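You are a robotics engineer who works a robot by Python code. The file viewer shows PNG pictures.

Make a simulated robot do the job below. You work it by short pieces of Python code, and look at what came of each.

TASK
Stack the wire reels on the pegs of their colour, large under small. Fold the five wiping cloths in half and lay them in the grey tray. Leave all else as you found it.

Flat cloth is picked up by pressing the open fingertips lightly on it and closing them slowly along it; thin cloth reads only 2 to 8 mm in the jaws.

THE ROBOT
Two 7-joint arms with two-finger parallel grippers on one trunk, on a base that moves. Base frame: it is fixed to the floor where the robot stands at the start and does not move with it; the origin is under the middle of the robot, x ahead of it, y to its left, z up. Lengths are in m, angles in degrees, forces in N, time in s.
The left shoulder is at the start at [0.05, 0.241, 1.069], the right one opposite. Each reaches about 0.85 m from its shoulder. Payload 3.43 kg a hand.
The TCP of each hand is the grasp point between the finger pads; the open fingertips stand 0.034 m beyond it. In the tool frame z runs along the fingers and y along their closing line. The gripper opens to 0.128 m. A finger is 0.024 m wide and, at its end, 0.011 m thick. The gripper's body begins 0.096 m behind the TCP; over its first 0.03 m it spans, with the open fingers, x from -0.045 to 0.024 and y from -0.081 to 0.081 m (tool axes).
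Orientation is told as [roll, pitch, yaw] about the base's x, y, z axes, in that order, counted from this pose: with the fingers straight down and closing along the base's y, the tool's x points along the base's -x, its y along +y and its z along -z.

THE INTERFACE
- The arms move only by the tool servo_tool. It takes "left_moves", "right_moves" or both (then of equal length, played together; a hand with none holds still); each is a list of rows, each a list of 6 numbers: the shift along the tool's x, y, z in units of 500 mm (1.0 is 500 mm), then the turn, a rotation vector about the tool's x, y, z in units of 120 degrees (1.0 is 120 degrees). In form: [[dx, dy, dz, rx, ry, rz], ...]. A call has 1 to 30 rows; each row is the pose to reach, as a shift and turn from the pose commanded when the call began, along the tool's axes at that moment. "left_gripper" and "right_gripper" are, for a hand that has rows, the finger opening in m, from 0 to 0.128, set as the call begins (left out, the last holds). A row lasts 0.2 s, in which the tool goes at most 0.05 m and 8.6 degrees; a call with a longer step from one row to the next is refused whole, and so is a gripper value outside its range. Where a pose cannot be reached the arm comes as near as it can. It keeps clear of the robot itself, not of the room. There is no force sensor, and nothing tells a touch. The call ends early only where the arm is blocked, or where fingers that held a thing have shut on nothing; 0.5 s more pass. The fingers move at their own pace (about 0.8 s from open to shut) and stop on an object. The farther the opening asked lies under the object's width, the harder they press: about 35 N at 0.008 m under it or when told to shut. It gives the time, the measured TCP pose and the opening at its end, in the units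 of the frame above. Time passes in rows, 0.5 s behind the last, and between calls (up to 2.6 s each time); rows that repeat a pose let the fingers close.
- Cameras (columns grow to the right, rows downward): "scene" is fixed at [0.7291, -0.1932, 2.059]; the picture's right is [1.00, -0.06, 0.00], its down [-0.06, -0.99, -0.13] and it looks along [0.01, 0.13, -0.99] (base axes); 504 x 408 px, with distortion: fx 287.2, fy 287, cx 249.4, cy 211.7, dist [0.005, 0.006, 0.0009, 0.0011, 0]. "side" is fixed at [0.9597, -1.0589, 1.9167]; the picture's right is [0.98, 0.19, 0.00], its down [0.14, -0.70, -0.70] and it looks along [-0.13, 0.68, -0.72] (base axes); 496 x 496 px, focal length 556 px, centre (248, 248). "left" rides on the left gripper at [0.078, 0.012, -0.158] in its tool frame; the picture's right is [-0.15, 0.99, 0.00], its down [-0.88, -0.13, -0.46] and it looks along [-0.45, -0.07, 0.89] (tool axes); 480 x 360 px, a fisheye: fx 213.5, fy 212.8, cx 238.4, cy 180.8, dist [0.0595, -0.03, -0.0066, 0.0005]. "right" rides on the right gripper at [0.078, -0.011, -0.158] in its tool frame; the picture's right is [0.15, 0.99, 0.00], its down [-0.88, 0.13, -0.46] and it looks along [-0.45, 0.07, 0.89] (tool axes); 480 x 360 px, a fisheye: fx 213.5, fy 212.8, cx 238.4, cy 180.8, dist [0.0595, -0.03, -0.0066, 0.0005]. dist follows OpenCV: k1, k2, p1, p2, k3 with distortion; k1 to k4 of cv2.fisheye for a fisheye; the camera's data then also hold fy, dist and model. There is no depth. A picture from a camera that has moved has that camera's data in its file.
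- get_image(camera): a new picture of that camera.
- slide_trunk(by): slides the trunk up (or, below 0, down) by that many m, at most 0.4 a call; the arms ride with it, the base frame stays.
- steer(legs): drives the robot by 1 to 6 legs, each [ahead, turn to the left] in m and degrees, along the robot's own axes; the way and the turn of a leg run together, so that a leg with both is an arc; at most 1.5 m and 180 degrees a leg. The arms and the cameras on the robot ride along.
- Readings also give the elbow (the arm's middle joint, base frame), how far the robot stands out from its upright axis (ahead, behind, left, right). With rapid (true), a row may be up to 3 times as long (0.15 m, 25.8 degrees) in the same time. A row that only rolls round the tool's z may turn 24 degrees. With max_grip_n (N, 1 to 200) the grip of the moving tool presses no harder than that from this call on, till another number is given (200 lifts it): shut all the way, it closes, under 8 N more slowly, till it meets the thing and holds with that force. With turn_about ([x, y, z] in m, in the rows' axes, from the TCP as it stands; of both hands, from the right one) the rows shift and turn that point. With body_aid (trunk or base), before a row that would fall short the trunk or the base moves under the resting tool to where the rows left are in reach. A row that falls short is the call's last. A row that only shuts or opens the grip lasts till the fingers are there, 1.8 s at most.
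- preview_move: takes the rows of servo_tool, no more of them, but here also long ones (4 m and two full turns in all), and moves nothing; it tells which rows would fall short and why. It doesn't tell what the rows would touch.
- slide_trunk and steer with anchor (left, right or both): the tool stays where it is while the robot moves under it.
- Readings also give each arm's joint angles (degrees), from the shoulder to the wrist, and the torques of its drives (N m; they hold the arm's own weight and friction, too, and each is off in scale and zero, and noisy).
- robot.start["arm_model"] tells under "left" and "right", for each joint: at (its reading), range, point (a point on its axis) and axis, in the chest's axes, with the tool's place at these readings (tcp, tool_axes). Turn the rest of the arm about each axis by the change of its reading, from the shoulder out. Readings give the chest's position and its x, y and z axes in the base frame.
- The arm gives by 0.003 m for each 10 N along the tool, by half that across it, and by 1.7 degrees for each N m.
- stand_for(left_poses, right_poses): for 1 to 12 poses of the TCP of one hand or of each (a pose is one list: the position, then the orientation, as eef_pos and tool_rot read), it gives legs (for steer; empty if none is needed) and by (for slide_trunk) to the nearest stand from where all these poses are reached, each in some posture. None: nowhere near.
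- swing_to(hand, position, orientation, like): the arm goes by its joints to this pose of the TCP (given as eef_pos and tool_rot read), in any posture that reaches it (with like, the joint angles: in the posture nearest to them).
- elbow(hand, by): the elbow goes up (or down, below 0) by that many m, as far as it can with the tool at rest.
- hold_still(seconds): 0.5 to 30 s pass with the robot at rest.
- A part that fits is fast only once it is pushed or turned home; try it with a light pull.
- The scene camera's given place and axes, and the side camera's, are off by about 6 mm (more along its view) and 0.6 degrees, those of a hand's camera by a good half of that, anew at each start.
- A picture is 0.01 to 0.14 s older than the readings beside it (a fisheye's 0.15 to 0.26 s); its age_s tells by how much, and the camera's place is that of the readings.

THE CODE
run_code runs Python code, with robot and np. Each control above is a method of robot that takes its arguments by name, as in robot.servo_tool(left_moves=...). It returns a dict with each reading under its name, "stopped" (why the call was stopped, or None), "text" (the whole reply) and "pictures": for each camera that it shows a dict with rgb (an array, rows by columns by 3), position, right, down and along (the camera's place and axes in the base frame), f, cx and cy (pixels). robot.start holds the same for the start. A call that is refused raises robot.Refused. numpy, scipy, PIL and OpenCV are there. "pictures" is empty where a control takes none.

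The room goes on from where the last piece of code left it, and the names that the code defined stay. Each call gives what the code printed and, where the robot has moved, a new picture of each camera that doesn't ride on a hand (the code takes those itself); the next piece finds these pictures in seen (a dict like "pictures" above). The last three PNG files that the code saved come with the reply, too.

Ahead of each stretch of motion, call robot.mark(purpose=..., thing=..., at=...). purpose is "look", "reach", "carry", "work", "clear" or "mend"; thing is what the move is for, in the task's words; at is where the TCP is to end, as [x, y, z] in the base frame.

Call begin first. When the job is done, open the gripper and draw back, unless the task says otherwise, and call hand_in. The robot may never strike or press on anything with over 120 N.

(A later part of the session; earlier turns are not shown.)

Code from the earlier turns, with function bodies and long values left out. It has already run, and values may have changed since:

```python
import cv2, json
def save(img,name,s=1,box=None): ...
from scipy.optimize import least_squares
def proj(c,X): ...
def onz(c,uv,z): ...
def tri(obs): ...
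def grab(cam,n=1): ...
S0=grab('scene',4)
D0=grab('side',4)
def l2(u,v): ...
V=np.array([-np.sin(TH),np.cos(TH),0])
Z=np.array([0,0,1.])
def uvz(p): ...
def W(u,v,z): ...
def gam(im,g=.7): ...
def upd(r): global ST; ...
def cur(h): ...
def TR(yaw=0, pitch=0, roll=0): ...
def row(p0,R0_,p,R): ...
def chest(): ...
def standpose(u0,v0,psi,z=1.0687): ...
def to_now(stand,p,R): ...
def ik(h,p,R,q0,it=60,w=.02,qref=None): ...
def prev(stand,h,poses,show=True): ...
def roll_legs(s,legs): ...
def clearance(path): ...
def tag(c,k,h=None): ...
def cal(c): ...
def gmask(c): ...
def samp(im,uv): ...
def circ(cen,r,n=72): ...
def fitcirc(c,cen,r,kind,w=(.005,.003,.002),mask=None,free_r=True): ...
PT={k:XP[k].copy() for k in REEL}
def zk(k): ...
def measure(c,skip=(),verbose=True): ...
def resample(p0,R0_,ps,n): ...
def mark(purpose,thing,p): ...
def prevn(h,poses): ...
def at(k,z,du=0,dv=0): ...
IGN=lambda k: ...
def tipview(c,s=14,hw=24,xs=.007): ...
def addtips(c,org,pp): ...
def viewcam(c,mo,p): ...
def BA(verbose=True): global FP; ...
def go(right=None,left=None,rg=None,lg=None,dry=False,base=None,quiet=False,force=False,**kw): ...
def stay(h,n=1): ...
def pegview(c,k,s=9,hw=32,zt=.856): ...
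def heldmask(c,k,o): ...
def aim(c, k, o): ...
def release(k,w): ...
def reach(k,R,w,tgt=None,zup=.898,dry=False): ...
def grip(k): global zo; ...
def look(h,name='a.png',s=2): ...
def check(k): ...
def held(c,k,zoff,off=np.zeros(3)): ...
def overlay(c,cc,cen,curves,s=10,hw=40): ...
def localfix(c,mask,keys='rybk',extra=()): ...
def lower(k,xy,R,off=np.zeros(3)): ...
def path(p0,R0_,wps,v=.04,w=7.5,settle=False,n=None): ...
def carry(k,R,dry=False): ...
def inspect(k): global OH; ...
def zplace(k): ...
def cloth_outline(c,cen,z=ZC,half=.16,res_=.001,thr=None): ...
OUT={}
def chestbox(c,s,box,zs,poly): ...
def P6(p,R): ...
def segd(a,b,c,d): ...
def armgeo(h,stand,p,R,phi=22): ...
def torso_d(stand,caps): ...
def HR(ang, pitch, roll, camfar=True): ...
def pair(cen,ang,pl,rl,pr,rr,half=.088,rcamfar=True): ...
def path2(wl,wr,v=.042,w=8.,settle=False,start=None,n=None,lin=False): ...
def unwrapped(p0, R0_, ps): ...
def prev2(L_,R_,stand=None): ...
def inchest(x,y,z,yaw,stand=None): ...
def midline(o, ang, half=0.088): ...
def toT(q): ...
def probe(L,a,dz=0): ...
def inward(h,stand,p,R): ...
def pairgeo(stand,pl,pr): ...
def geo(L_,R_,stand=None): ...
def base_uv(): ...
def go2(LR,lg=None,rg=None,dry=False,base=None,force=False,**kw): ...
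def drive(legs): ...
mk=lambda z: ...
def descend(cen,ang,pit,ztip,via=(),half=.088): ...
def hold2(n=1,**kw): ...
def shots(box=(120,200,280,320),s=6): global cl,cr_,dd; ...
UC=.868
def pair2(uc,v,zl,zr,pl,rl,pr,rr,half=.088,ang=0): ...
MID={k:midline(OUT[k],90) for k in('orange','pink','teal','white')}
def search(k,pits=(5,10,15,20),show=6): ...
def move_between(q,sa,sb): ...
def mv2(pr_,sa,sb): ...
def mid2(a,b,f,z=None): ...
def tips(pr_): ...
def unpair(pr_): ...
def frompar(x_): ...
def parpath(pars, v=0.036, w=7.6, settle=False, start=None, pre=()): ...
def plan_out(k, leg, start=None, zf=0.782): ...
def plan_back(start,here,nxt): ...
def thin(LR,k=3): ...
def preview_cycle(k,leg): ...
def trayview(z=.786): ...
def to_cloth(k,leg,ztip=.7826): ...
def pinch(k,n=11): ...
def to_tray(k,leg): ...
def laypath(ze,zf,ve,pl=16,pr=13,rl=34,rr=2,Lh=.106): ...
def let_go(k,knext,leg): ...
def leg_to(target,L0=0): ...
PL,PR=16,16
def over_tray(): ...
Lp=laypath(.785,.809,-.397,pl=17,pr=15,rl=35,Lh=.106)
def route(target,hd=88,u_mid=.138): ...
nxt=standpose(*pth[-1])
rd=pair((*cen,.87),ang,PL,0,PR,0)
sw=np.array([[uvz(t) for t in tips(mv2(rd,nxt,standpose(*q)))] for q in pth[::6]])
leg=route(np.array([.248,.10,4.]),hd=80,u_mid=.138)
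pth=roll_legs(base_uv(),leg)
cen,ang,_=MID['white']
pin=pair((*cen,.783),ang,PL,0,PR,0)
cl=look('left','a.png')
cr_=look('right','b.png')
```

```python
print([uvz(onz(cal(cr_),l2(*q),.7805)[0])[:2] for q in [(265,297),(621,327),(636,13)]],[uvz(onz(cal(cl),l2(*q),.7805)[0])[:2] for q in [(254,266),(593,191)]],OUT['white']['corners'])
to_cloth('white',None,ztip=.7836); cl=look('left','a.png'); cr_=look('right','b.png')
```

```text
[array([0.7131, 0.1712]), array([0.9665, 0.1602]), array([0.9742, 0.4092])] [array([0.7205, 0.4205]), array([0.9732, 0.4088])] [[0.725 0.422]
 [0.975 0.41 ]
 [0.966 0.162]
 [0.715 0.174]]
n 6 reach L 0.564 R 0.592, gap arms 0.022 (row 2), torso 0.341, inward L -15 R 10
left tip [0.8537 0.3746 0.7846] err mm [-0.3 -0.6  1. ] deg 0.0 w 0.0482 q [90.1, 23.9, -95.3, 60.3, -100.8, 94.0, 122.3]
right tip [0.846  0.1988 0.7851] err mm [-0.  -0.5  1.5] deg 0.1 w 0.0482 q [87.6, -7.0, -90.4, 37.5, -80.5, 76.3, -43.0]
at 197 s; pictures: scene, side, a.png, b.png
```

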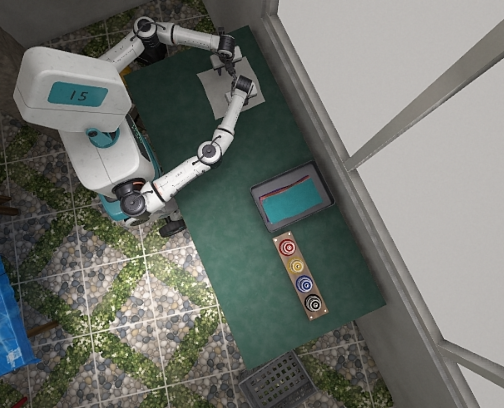

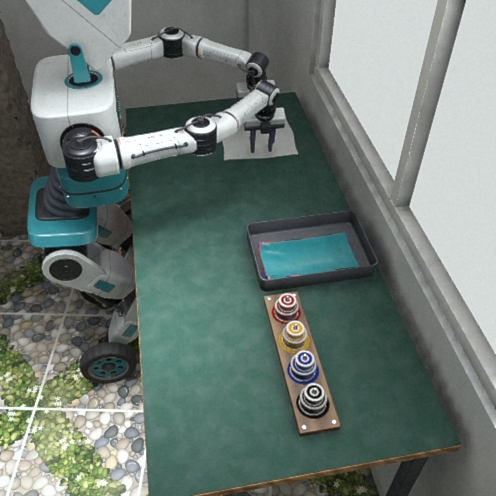

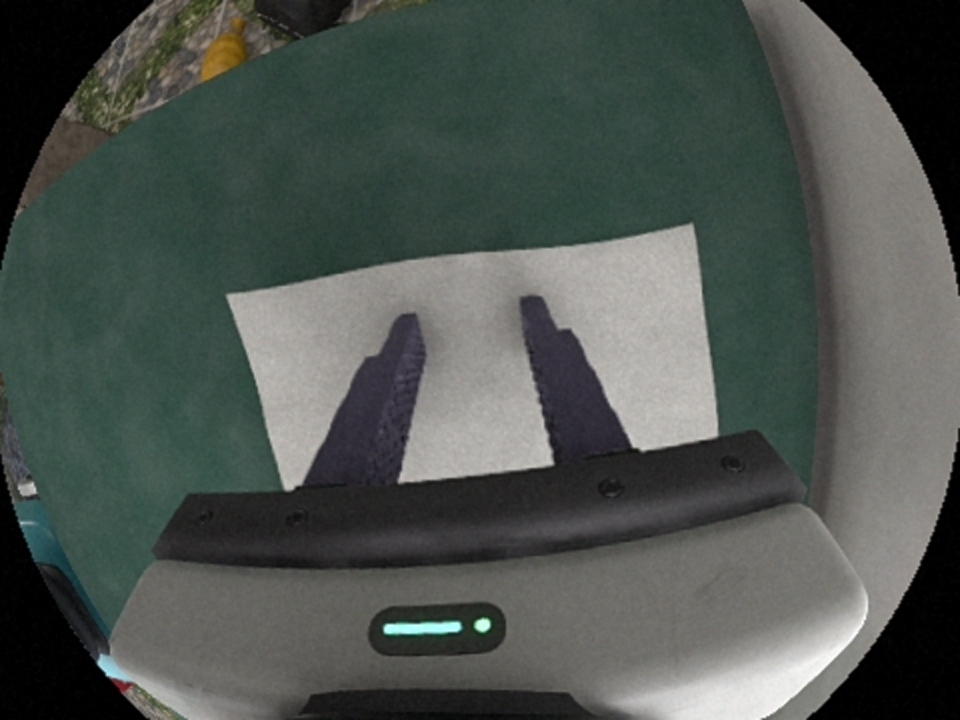

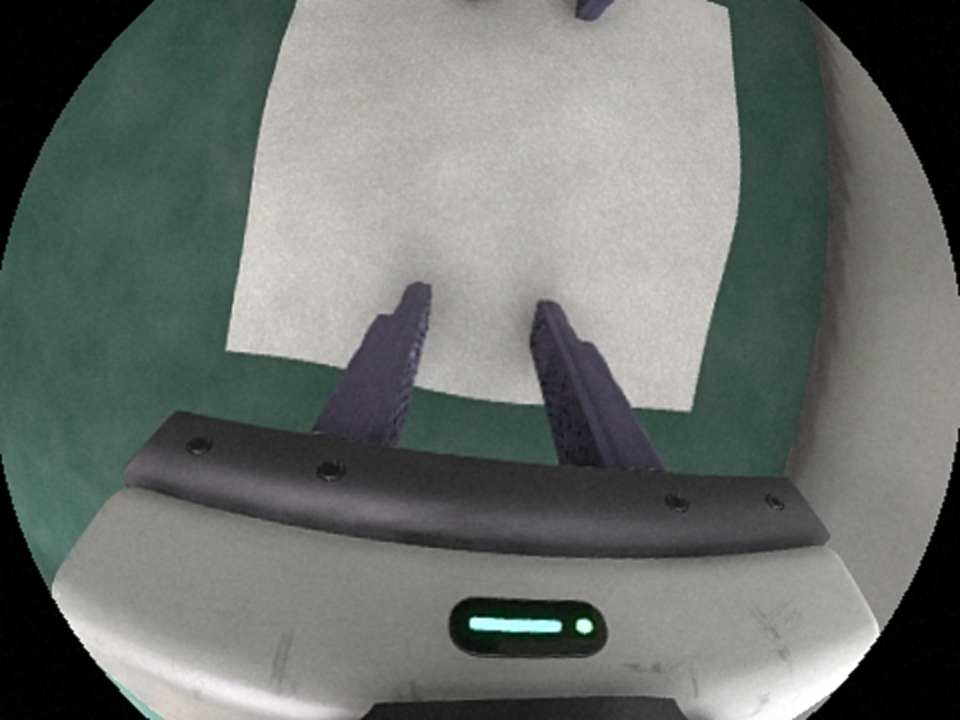

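```python
pinch('white',5); cl=look('left','a.png'); cr_=look('right','b.png')
for c_,pp in ((cl,[(226,294),(694,223)]),(cr_,[(226,350),(692,411)])):
    print([uvz(onz(cal(c_),l2(*q),.7805)[0])[:2] for q in pp])
```

```text
left tip [0.8536 0.3744 0.7846] off cmd mm [-0.5 -0.8  1. ] w 0.0023
right tip [0.8456 0.1992 0.7851] off cmd mm [-0.4 -0.2  1.5] w 0.0023
t 201.5 None
[array([0.7221, 0.4183]), array([0.9743, 0.4057])]
[array([0.7142, 0.1696]), array([0.9674, 0.1587])]
at 202 s; pictures: scene, side, a.png, b.png
```

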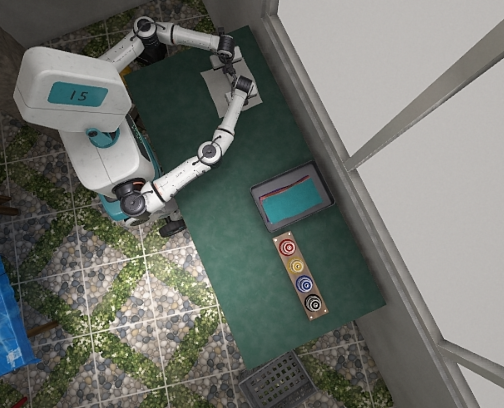

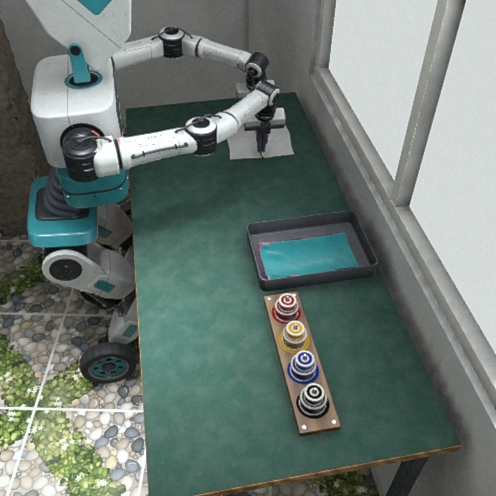

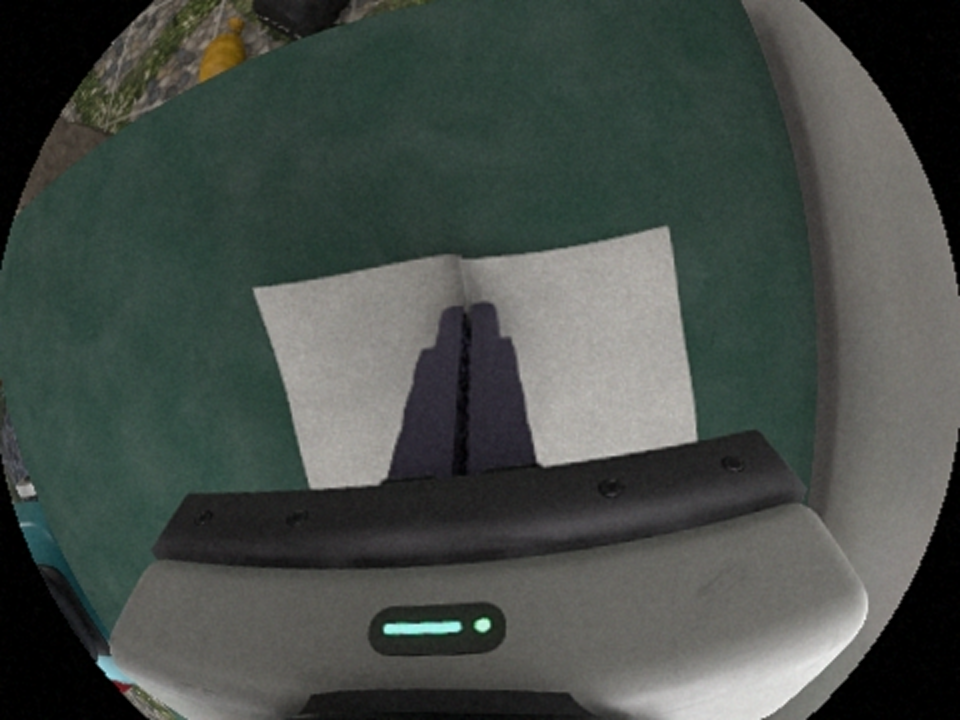

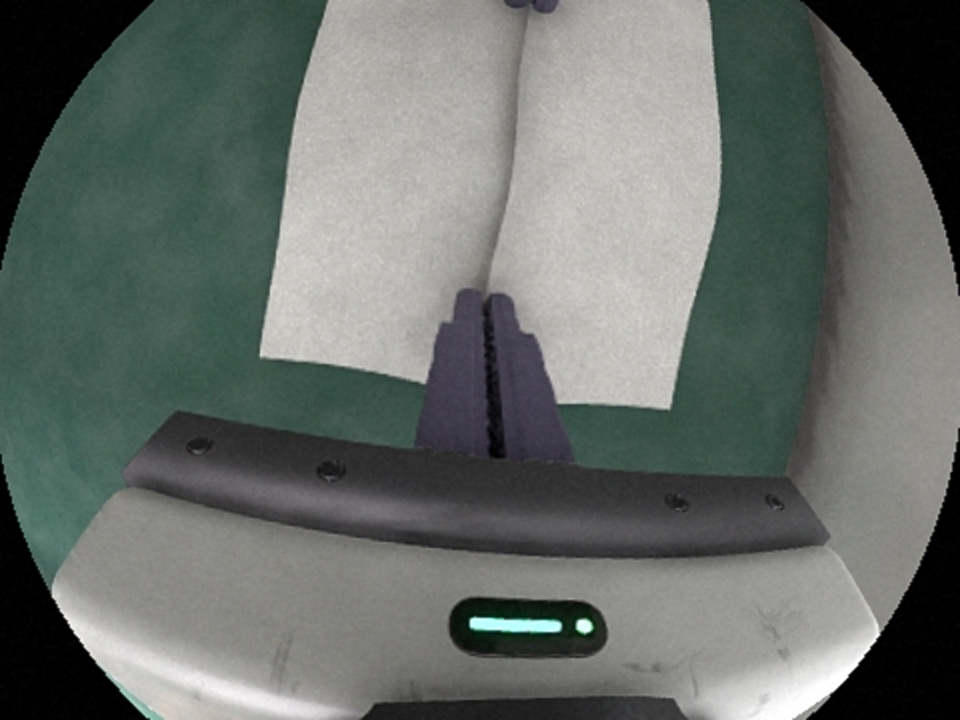

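```python
leg=route(np.array([.217,-.195,-21.]),hd=80,u_mid=.09); pth=roll_legs(base_uv(),leg); print(np.round(leg,3),clearance(pth),pth[39],pth[79])
assert clearance(pth)>.018 and clearance(pth[5:])>.024
to_tray('white',leg); shots((200,150,400,310),5)
Lp=laypath(.786,.813,-.400,pl=17,pr=15,rl=35,Lh=.108); go2(Lp,dry=True)
```

```text
[[  -0.179   78.543]
 [  -0.261    0.   ]
 [   0.167 -101.   ]] 0.020275822664972687 [ 0.1352 -0.0103 80.    ] [ 0.09   -0.2669 80.    ]
Traceback (most recent call last):
  File "code76", line 3, in <module>
    assert clearance(pth)>.018 and clearance(pth[5:])>.024
           ^^^^^^^^^^^^^^^^^^^^^^^^^^^^^^^^^^^^^^^^^^^^^^^
AssertionError
at 202 s; pictures: none, as the robot has not moved
```

```python
for hd,um in((80,.09),(80,.07),(84,.09)):
    leg=route(np.array([.217,-.195,-21.]),hd=hd,u_mid=um); pth=roll_legs(base_uv(),leg); print(np.round(leg,3).tolist(),[round(float(clearance(pth[i:i+1])),3) for i in list(range(0,40,4))+list(range(80,120,5))+[119]])
```

```text
[[-0.179, 78.543], [-0.261, 0.0], [0.167, -101.0]] [0.02, 0.022, 0.026, 0.03, 0.028, 0.028, 0.03, 0.033, 0.039, 0.046, 0.095, 0.086, 0.082, 0.085, 0.094, 0.096, 0.1, 0.06, 0.028]
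[[-0.21, 78.543], [-0.253, 0.0], [0.193, -101.0]] [0.021, 0.026, 0.033, 0.039, 0.04, 0.042, 0.046, 0.052, 0.059, 0.067, 0.115, 0.105, 0.1, 0.1, 0.106, 0.105, 0.106, 0.063, 0.028]
[[-0.217, 82.543], [-0.237, 0.0], [0.172, -105.0]] [0.021, 0.026, 0.033, 0.038, 0.039, 0.041, 0.046, 0.052, 0.06, 0.069, 0.099, 0.087, 0.082, 0.084, 0.092, 0.095, 0.099, 0.062, 0.028]
at 202 s; pictures: none, as the robot has not moved
```

```python
leg=route(np.array([.217,-.195,-21.]),hd=80,u_mid=.08)
to_tray('white',leg); shots((200,150,400,310),5)
Lp=laypath(.786,.813,-.400,pl=17,pr=15,rl=35,Lh=.108); go2(Lp,dry=True)
```

```text
n 13 reach L 0.583 R 0.590, gap arms 0.021 (row 5), torso 0.285, inward L -10 R 10
left tip [0.9837 0.2041 0.9563] err mm [ 0.2 -0.9 -0.3] deg 0.1 w 0.0023 q [97.8, 13.5, -78.1, 43.2, -91.8, 74.7, 54.5]
right tip [0.8212 0.1374 0.9563] err mm [ 0.4 -0.1 -0.4] deg 0.3 w 0.0023 q [110.4, 4.7, -92.9, 67.2, -82.2, 87.1, 41.6]
legs [[-0.194, 78.543], [-0.257, 0.0], [0.18, -101.0]] clearance 0.020 aim [  0.2176  -0.1949 -20.9947]
at [  0.2216  -0.1895 -17.8431] z 1.0679 t 214.3 None {'cut short': 'leg 3'}
[ 0.8512 -0.3321  0.9563  3.0764 16.1978 25.9625 14.8118  2.1175  0.0877] 0.0023 0.0023
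n 15 reach L 0.612 R 0.538, gap arms 0.050 (row 1), torso 0.285, inward L 10 R 7
every row is in reach
at 216 s; pictures: scene, side, a.png, b.png, c.png
```

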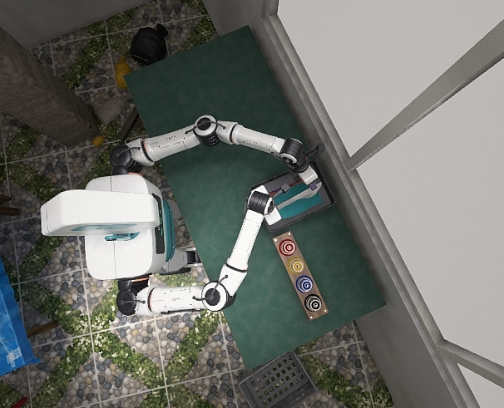

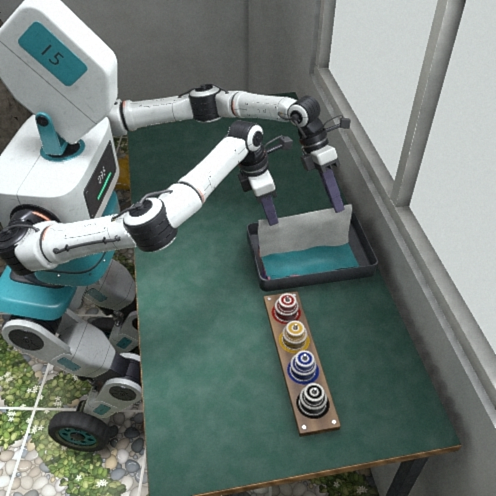

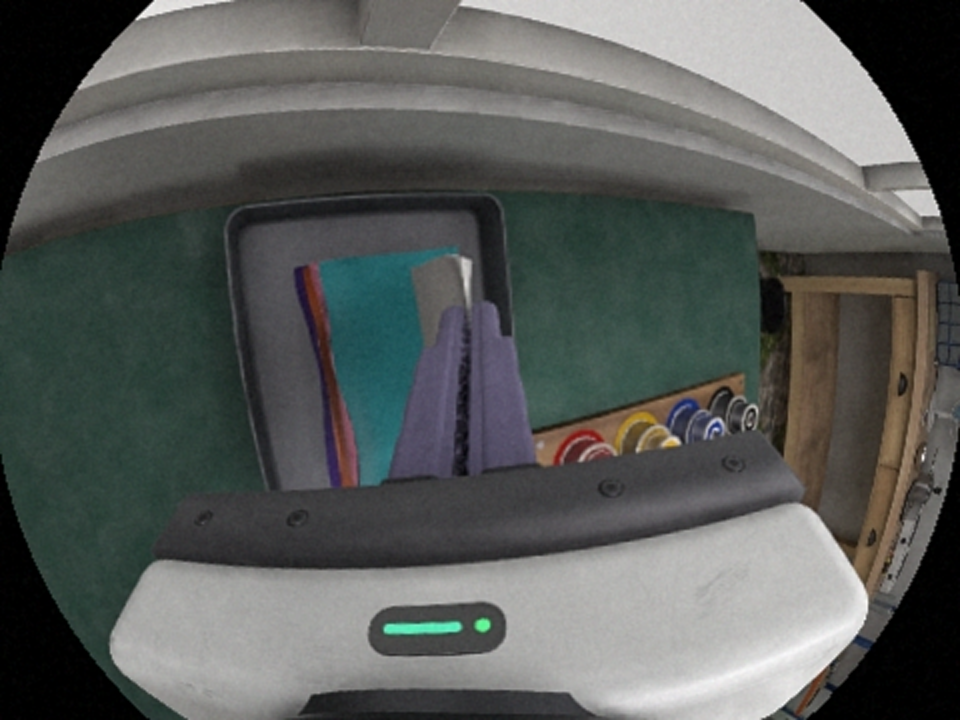

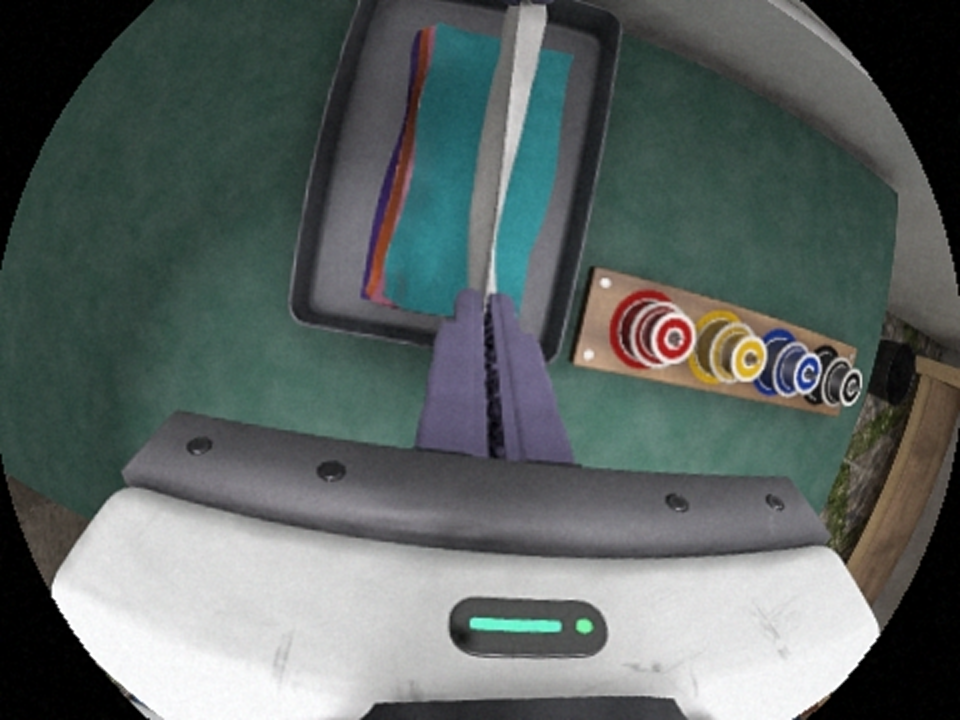

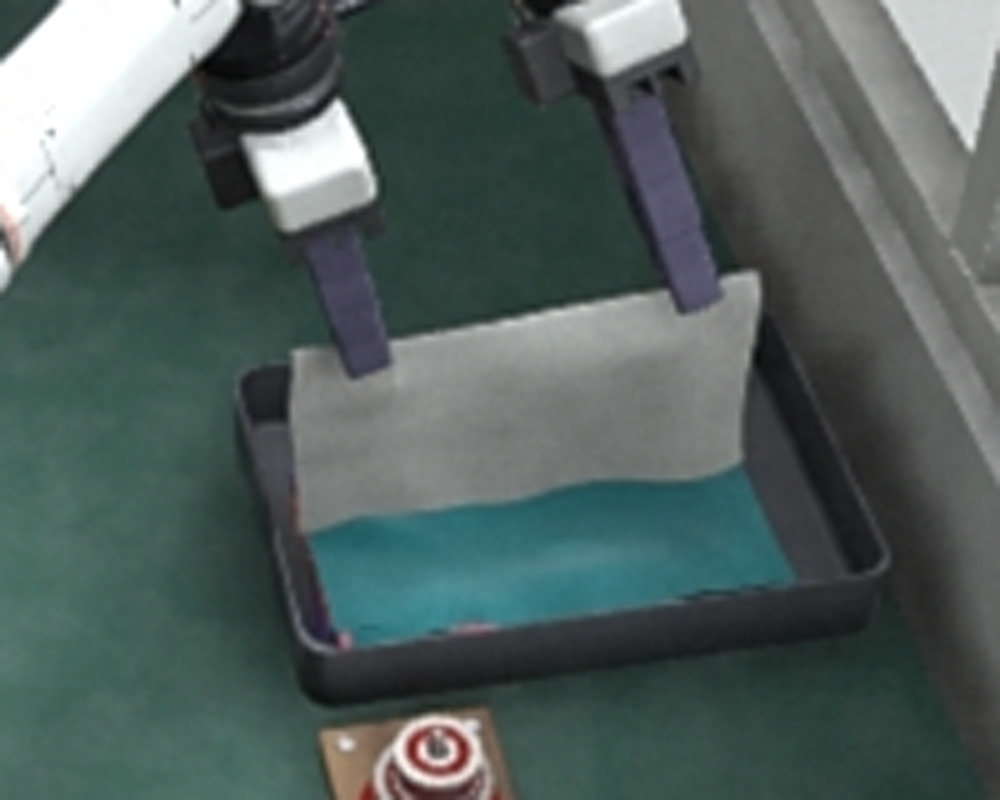

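```python
def laypath(ze,zf,ve,pl=16,pr=13,rl=34,rr=2,Lh=.106,via=()):
    zt=ze+Lh; zm=(ze+zf)/2
    W_=list(via)+[pair2(UC,ve,zt+.035,zt+.035,pl,rl-1,pr,rr),pair2(UC,ve+.002,zt+.010,zt+.010,pl,rl-1,pr,rr),pair2(UC,ve+.016,zt-.007,zt-.007,pl,rl-1,pr,rr),pair2(UC,ve+.043,zt-.026,zt-.026,pl,rl-2,pr,rr),
        pair2(UC,ve+.078,zm+.046,zm+.046,pl-1,rl-3,pr,rr),pair2(UC,ve+.102,zf+.022,zf+.018,pl-2,rl-3,pr,rr),pair2(UC,ve+.113,zf+.016,zf+.009,pl-2,rl-3,pr,rr)]
    return path2(*zip(*W_),v=.02,settle=True)
Lp=laypath(.786,.814,-.398,pl=20,pr=17,rl=38,rr=4,Lh=.108,via=[pair2(UC-.002,-.385,.951,.951,19,35,17,3)]); t=go2(Lp,dry=True)
go2(Lp); shots((220,170,400,310),6)
```

```text
n 15 reach L 0.593 R 0.533, gap arms 0.052 (row 1), torso 0.273, inward L -5 R 7
every row is in reach
left tip [ 0.9557 -0.2857  0.8301] err mm [-0.3 -0.5  0. ] deg 0.3 w 0.0023 q [80.5, 28.4, -76.0, 57.6, -90.8, 55.8, 48.2]
right tip [ 0.7806 -0.2851  0.8226] err mm [ 0.6 -0.2 -0.4] deg 0.1 w 0.0023 q [98.6, -4.3, -100.6, 66.1, -93.7, 76.0, 53.5]
at 220 s; pictures: scene, side, a.png, b.png, c.png
```

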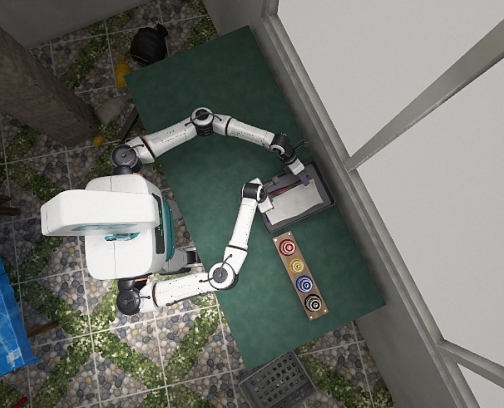

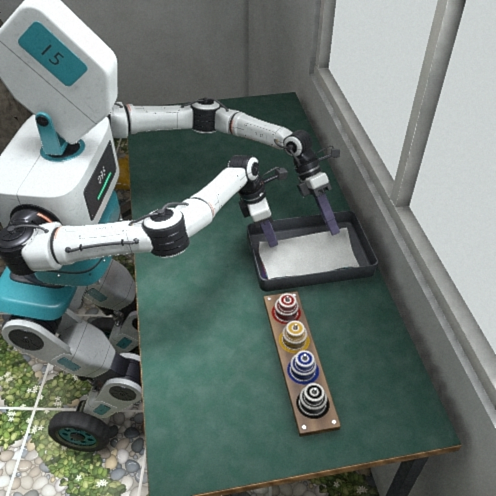

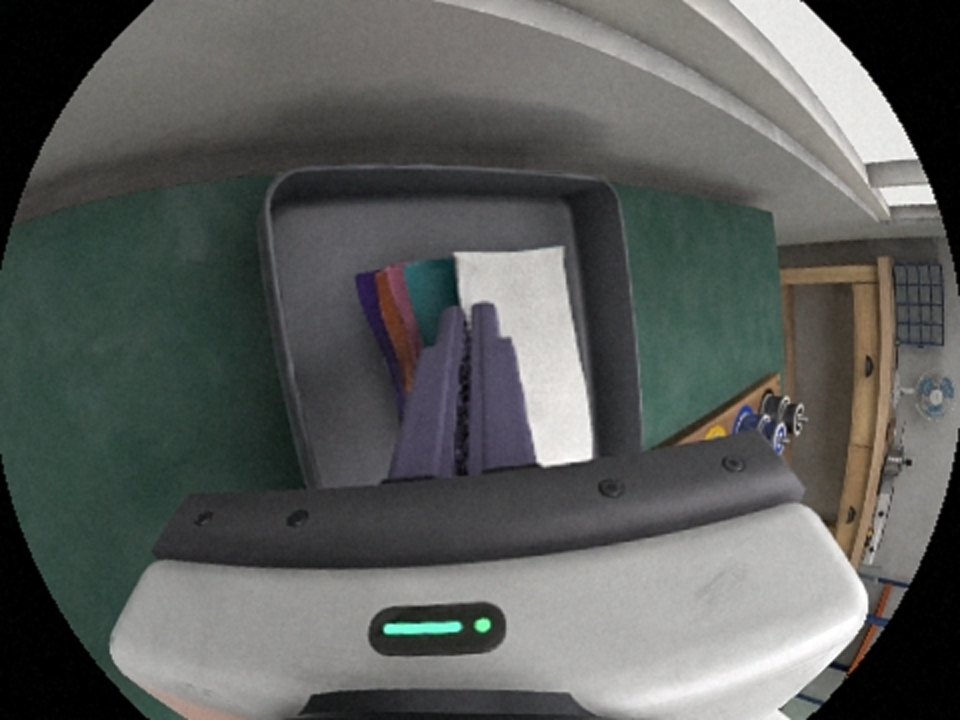

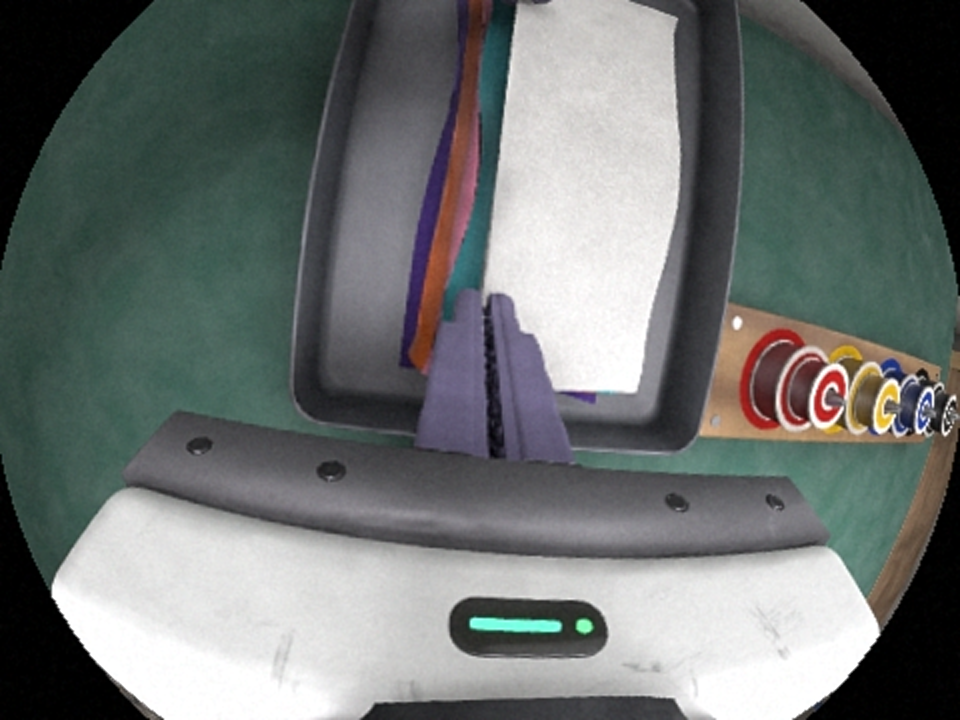

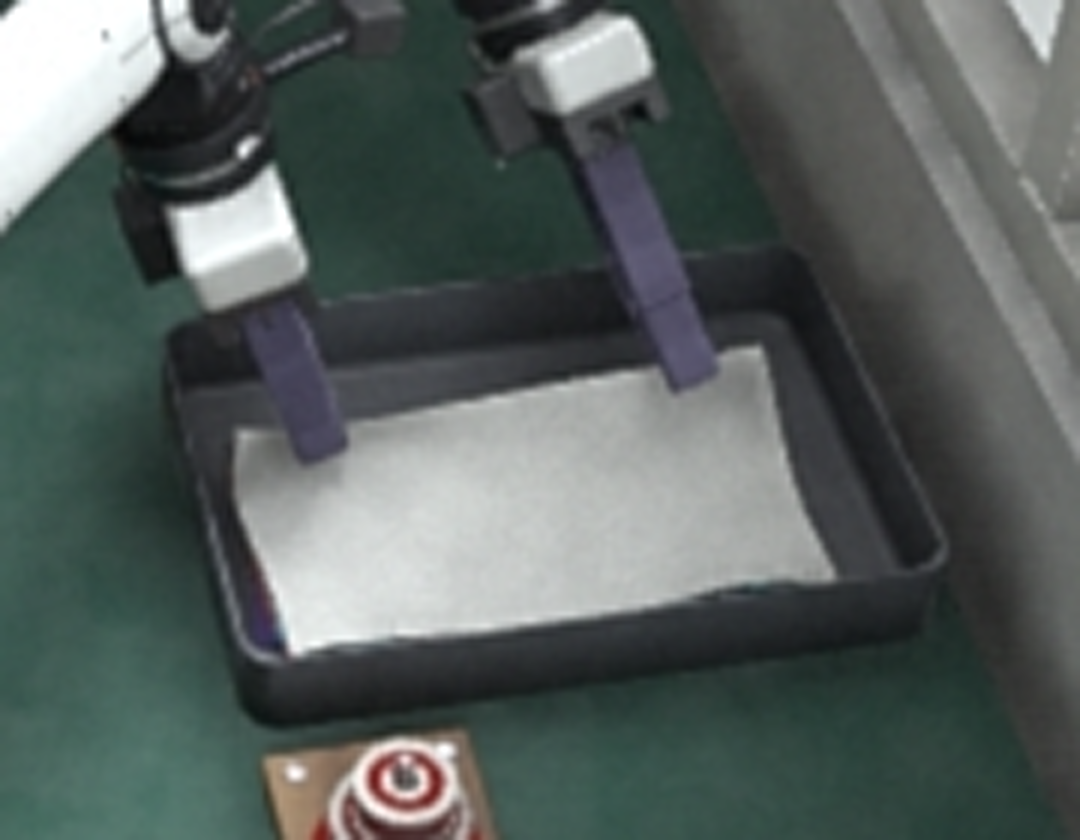

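```python
mark('clear','white wiping cloth',cur('right')[0]); hold2(1,left_gripper=.018,right_gripper=.022)
st=(cur('left'),cur('right')); x0=unpair(st); w1=[(p+.012*V+.005*Z,R) for p,R in st]
O=parpath([unpair(w1),x0+[0,.018,.035,0,0,-2,0,-2,0],x0+[-.03,.022,.085,2,-2,-6,-1,-3,0]],start=st,pre=[w1])
endL=(W(.66,-.04,.99),HR(15,0,0)); endR=(W(.53,-.36,.99),HR(15,0,0))
F=path2([endL],[endR],start=(O[0][-1],O[1][-1])); geo(*O); geo(*F)
mark('clear','white wiping cloth',endR[0]); go2(O)
F=path2([endL],[endR]); go2(F,lg=.128,rg=.128,max_grip_n=200)
sv,dv=trayview(.795); save(gam(dv['rgb'],.85),'a.png',5,(225,200,400,445)); cl=look('left','b.png')
```

```text
left tip [ 0.9561 -0.2854  0.8303] off cmd mm [ 0.1 -0.3  0.2] w 0.0182
right tip [ 0.7796 -0.285   0.8226] off cmd mm [-0.4  0.  -0.4] w 0.0224
t 220.4 None
n 4 reach L 0.550 R 0.537, gap arms 0.065 (row 4), torso 0.247, inward L -27 R 9
n 9 reach L 0.518 R 0.507, gap arms 0.065 (row 1), torso 0.128, inward L -32 R 3
left tip [ 0.9259 -0.2606  0.9113] err mm [-0.3 -0.5 -0. ] deg 0.4 w 0.0182 q [90.7, 31.7, -77.1, 66.1, -91.9, 69.7, 57.7]
right tip [ 0.7496 -0.2666  0.9125] err mm [-0.2 -0.6  1. ] deg 0.4 w 0.0224 q [106.5, -1.3, -92.9, 71.7, -86.9, 83.0, 53.4]
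left tip [ 0.6614 -0.0385  0.9565] err mm [1.4 1.7 0.5] deg 0.3 w 0.128 q [107.0, 62.0, -78.9, 115.2, -70.7, 109.4, 90.1]
right tip [ 0.5305 -0.3595  0.9562] err mm [0.5 0.4 0.2] deg 0.1 w 0.128 q [112.5, 26.7, -83.8, 111.1, -65.2, 97.3, 54.4]
at 224 s; pictures: scene, side, c.png, a.png, b.png
```

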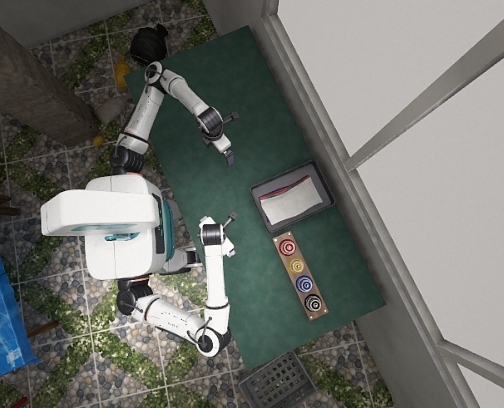

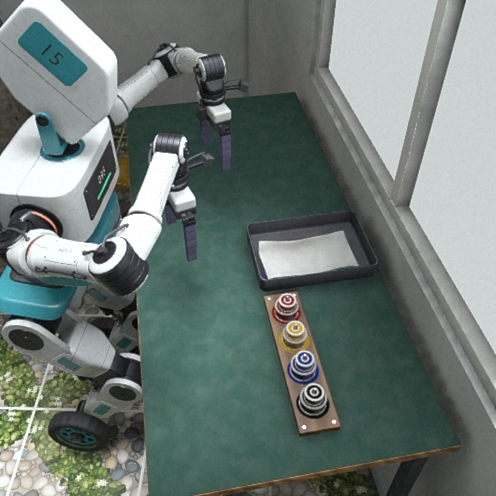

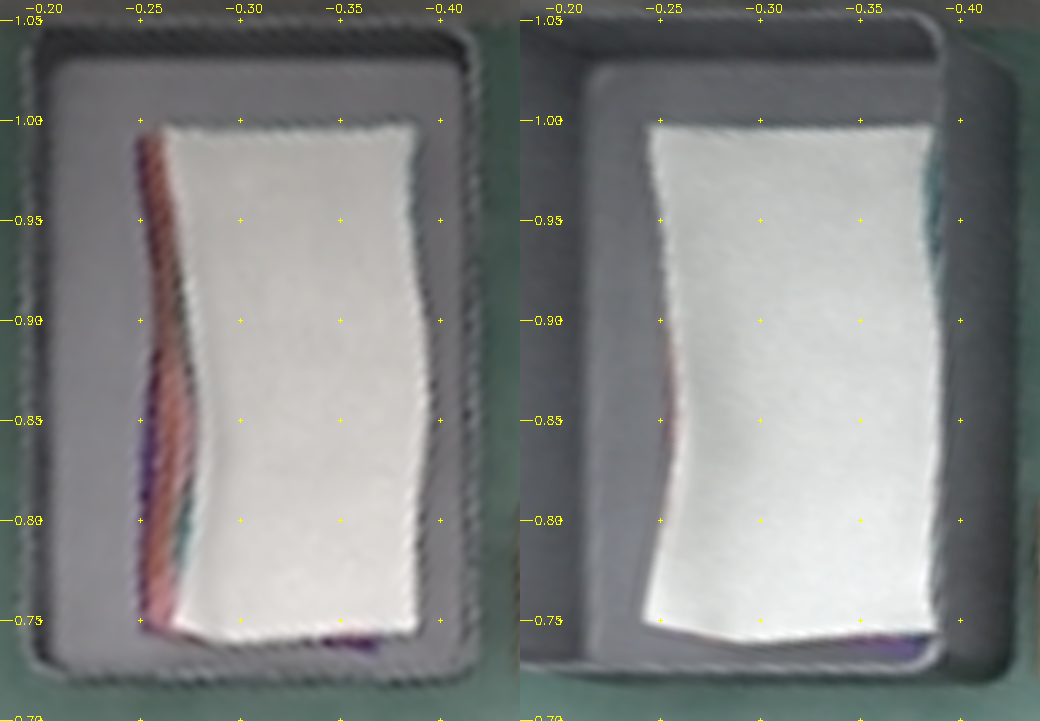

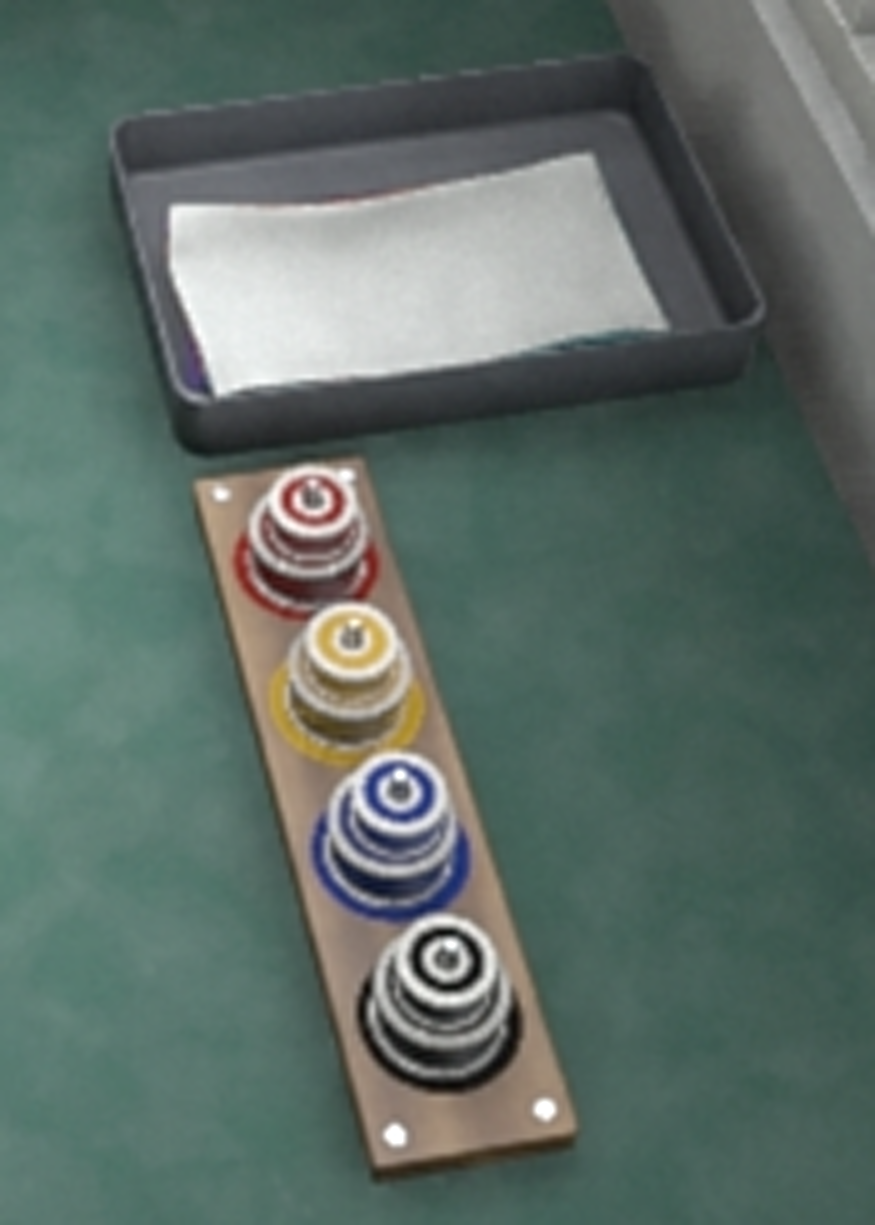

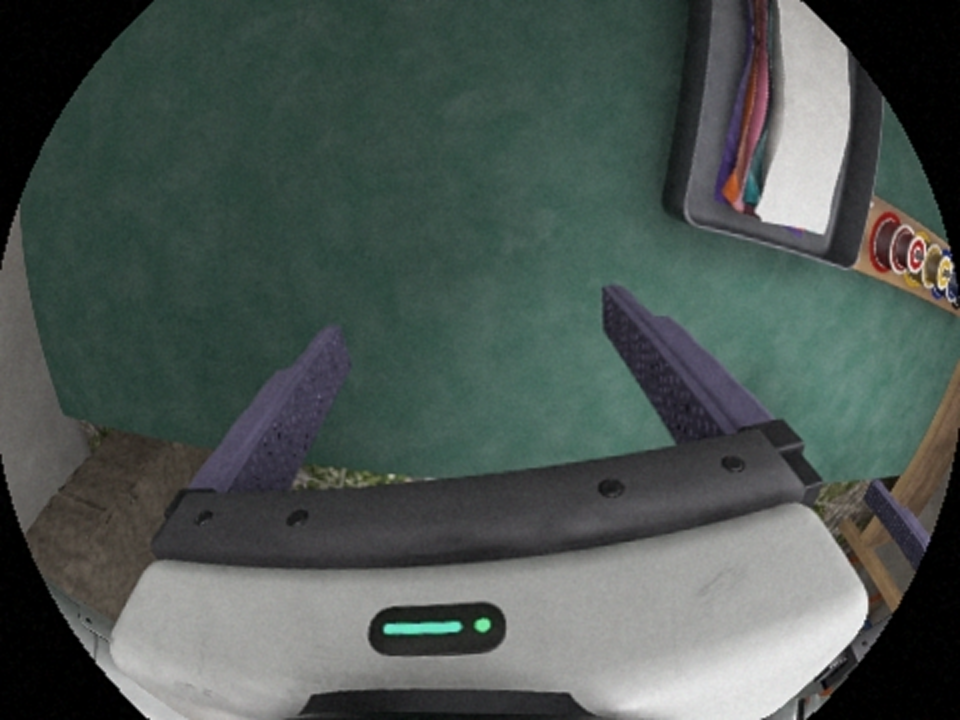

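```python
upd(robot.hold_still(seconds=2))
s2=tag(grab('scene',4),'S'); d2=tag(grab('side',4),'D')
for k in 'rybk':
    fs=[fitcirc(v_,np.r_[PT['d'+k][:2],.846],.016,'ring') for v_ in (s2,d2)]
    X,e=tri([(cal(v_),f['uv']) for v_,f in zip((s2,d2),fs)]); print(k,'small reel top over peg foot, mm',np.round(uvz(X-PT['d'+k])*1e3,1))
for a,b in [((162,127),(648,124)),((172,625),(642,620))]:
    p1=W(1.06-a[1]*.0005,-.18-a[0]*.0005,.795); p2=W(1.06-b[1]*.0005,-.18-(b[0]-520)*.0005,.795)
    print('top fold end',uvz(tri([(cal(s2),proj(cal(s2),p1)[0]),(cal(d2),proj(cal(d2),p2)[0])])[0]))
print('tray change in 2 s',np.abs(d2['rgb'].astype(int)-dv['rgb'])[210:290,245:380].max())
df=lambda a,b: np.clip(np.abs(cv2.GaussianBlur(a['rgb'],(0,0),.8).astype(int)-cv2.GaussianBlur(b['rgb'],(0,0),.8)).max(2)*4,0,255).astype(np.uint8)
save(df(s2,S0),'a.png',2); save(df(d2,D0),'b.png',2)
cl=tag(grab('left',4),'L','left'); save(gam(cl['rgb']),'c.png',7,(330,0,450,135))
```

```text
r small reel top over peg foot, mm [ 1.2 -1.  50.4]
y small reel top over peg foot, mm [-0.2 -0.9 50.7]
b small reel top over peg foot, mm [ 0.4 -0.4 50.4]
k small reel top over peg foot, mm [-1.  -0.  50.1]
top fold end [ 0.9897 -0.264   0.8156]
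top fold end [ 0.7439 -0.2703  0.825 ]
tray change in 2 s 6
at 226 s; pictures: scene, side, a.png, b.png, c.png
```

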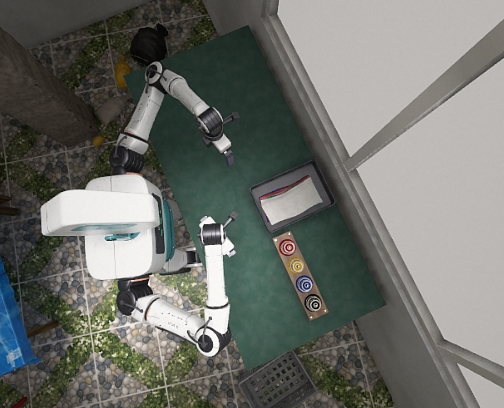

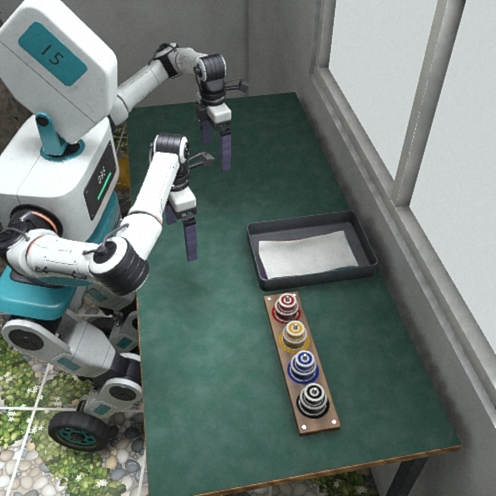

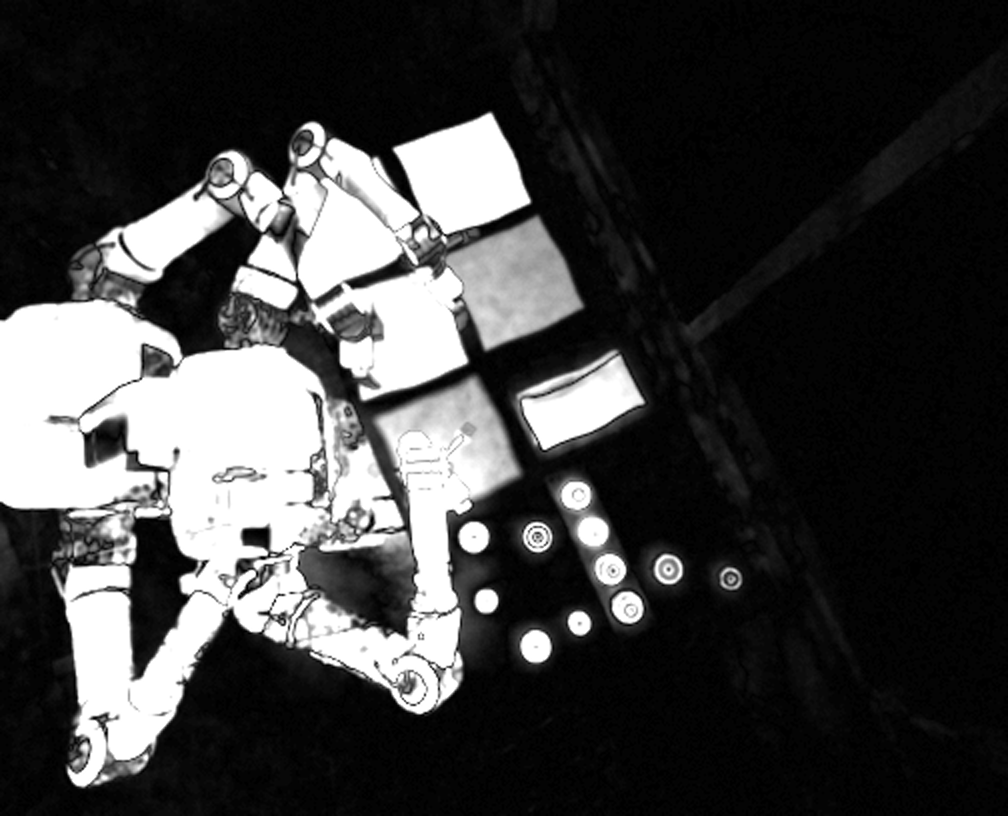

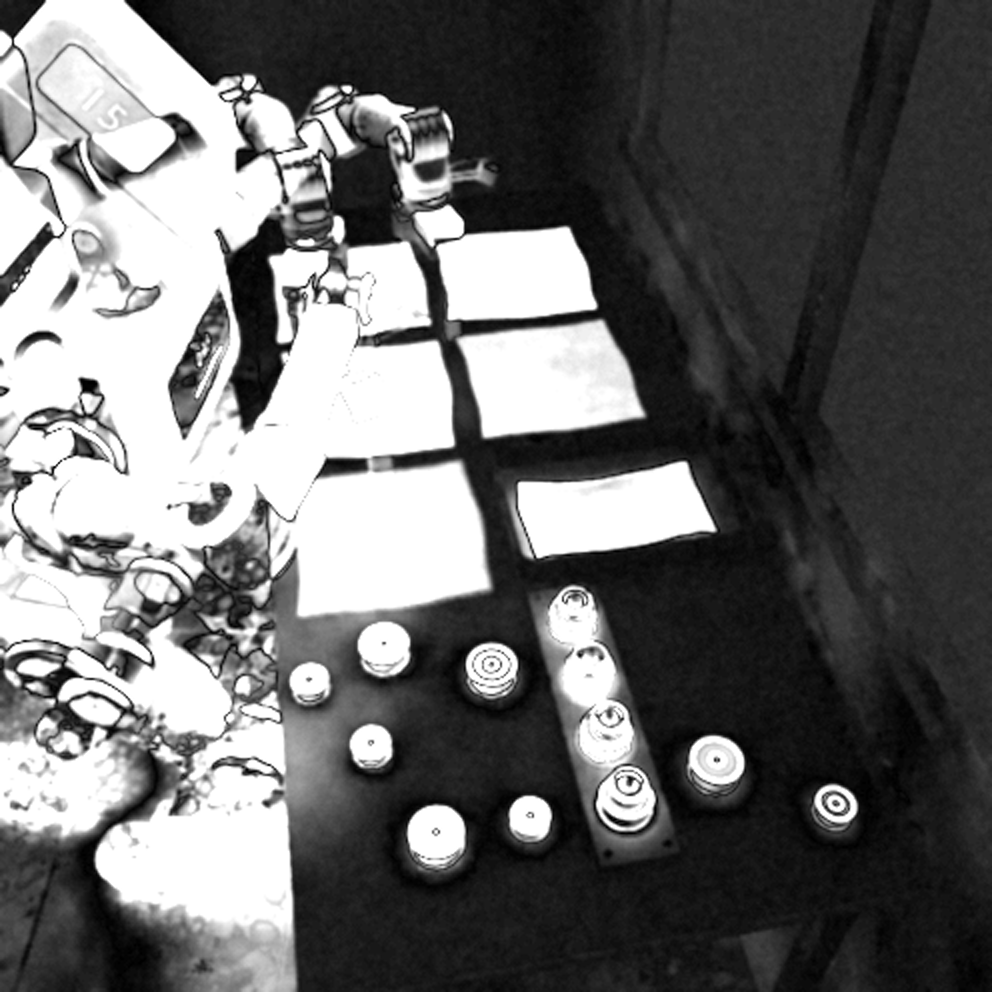

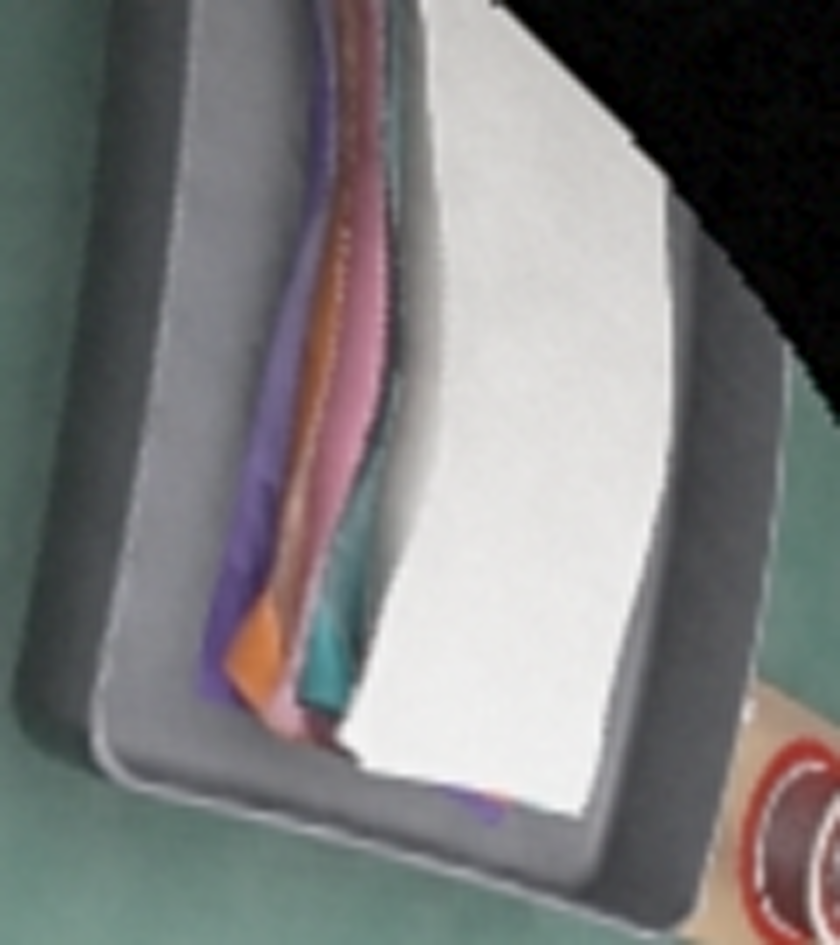

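Request:
hand_in()

```text
Handed in.
```

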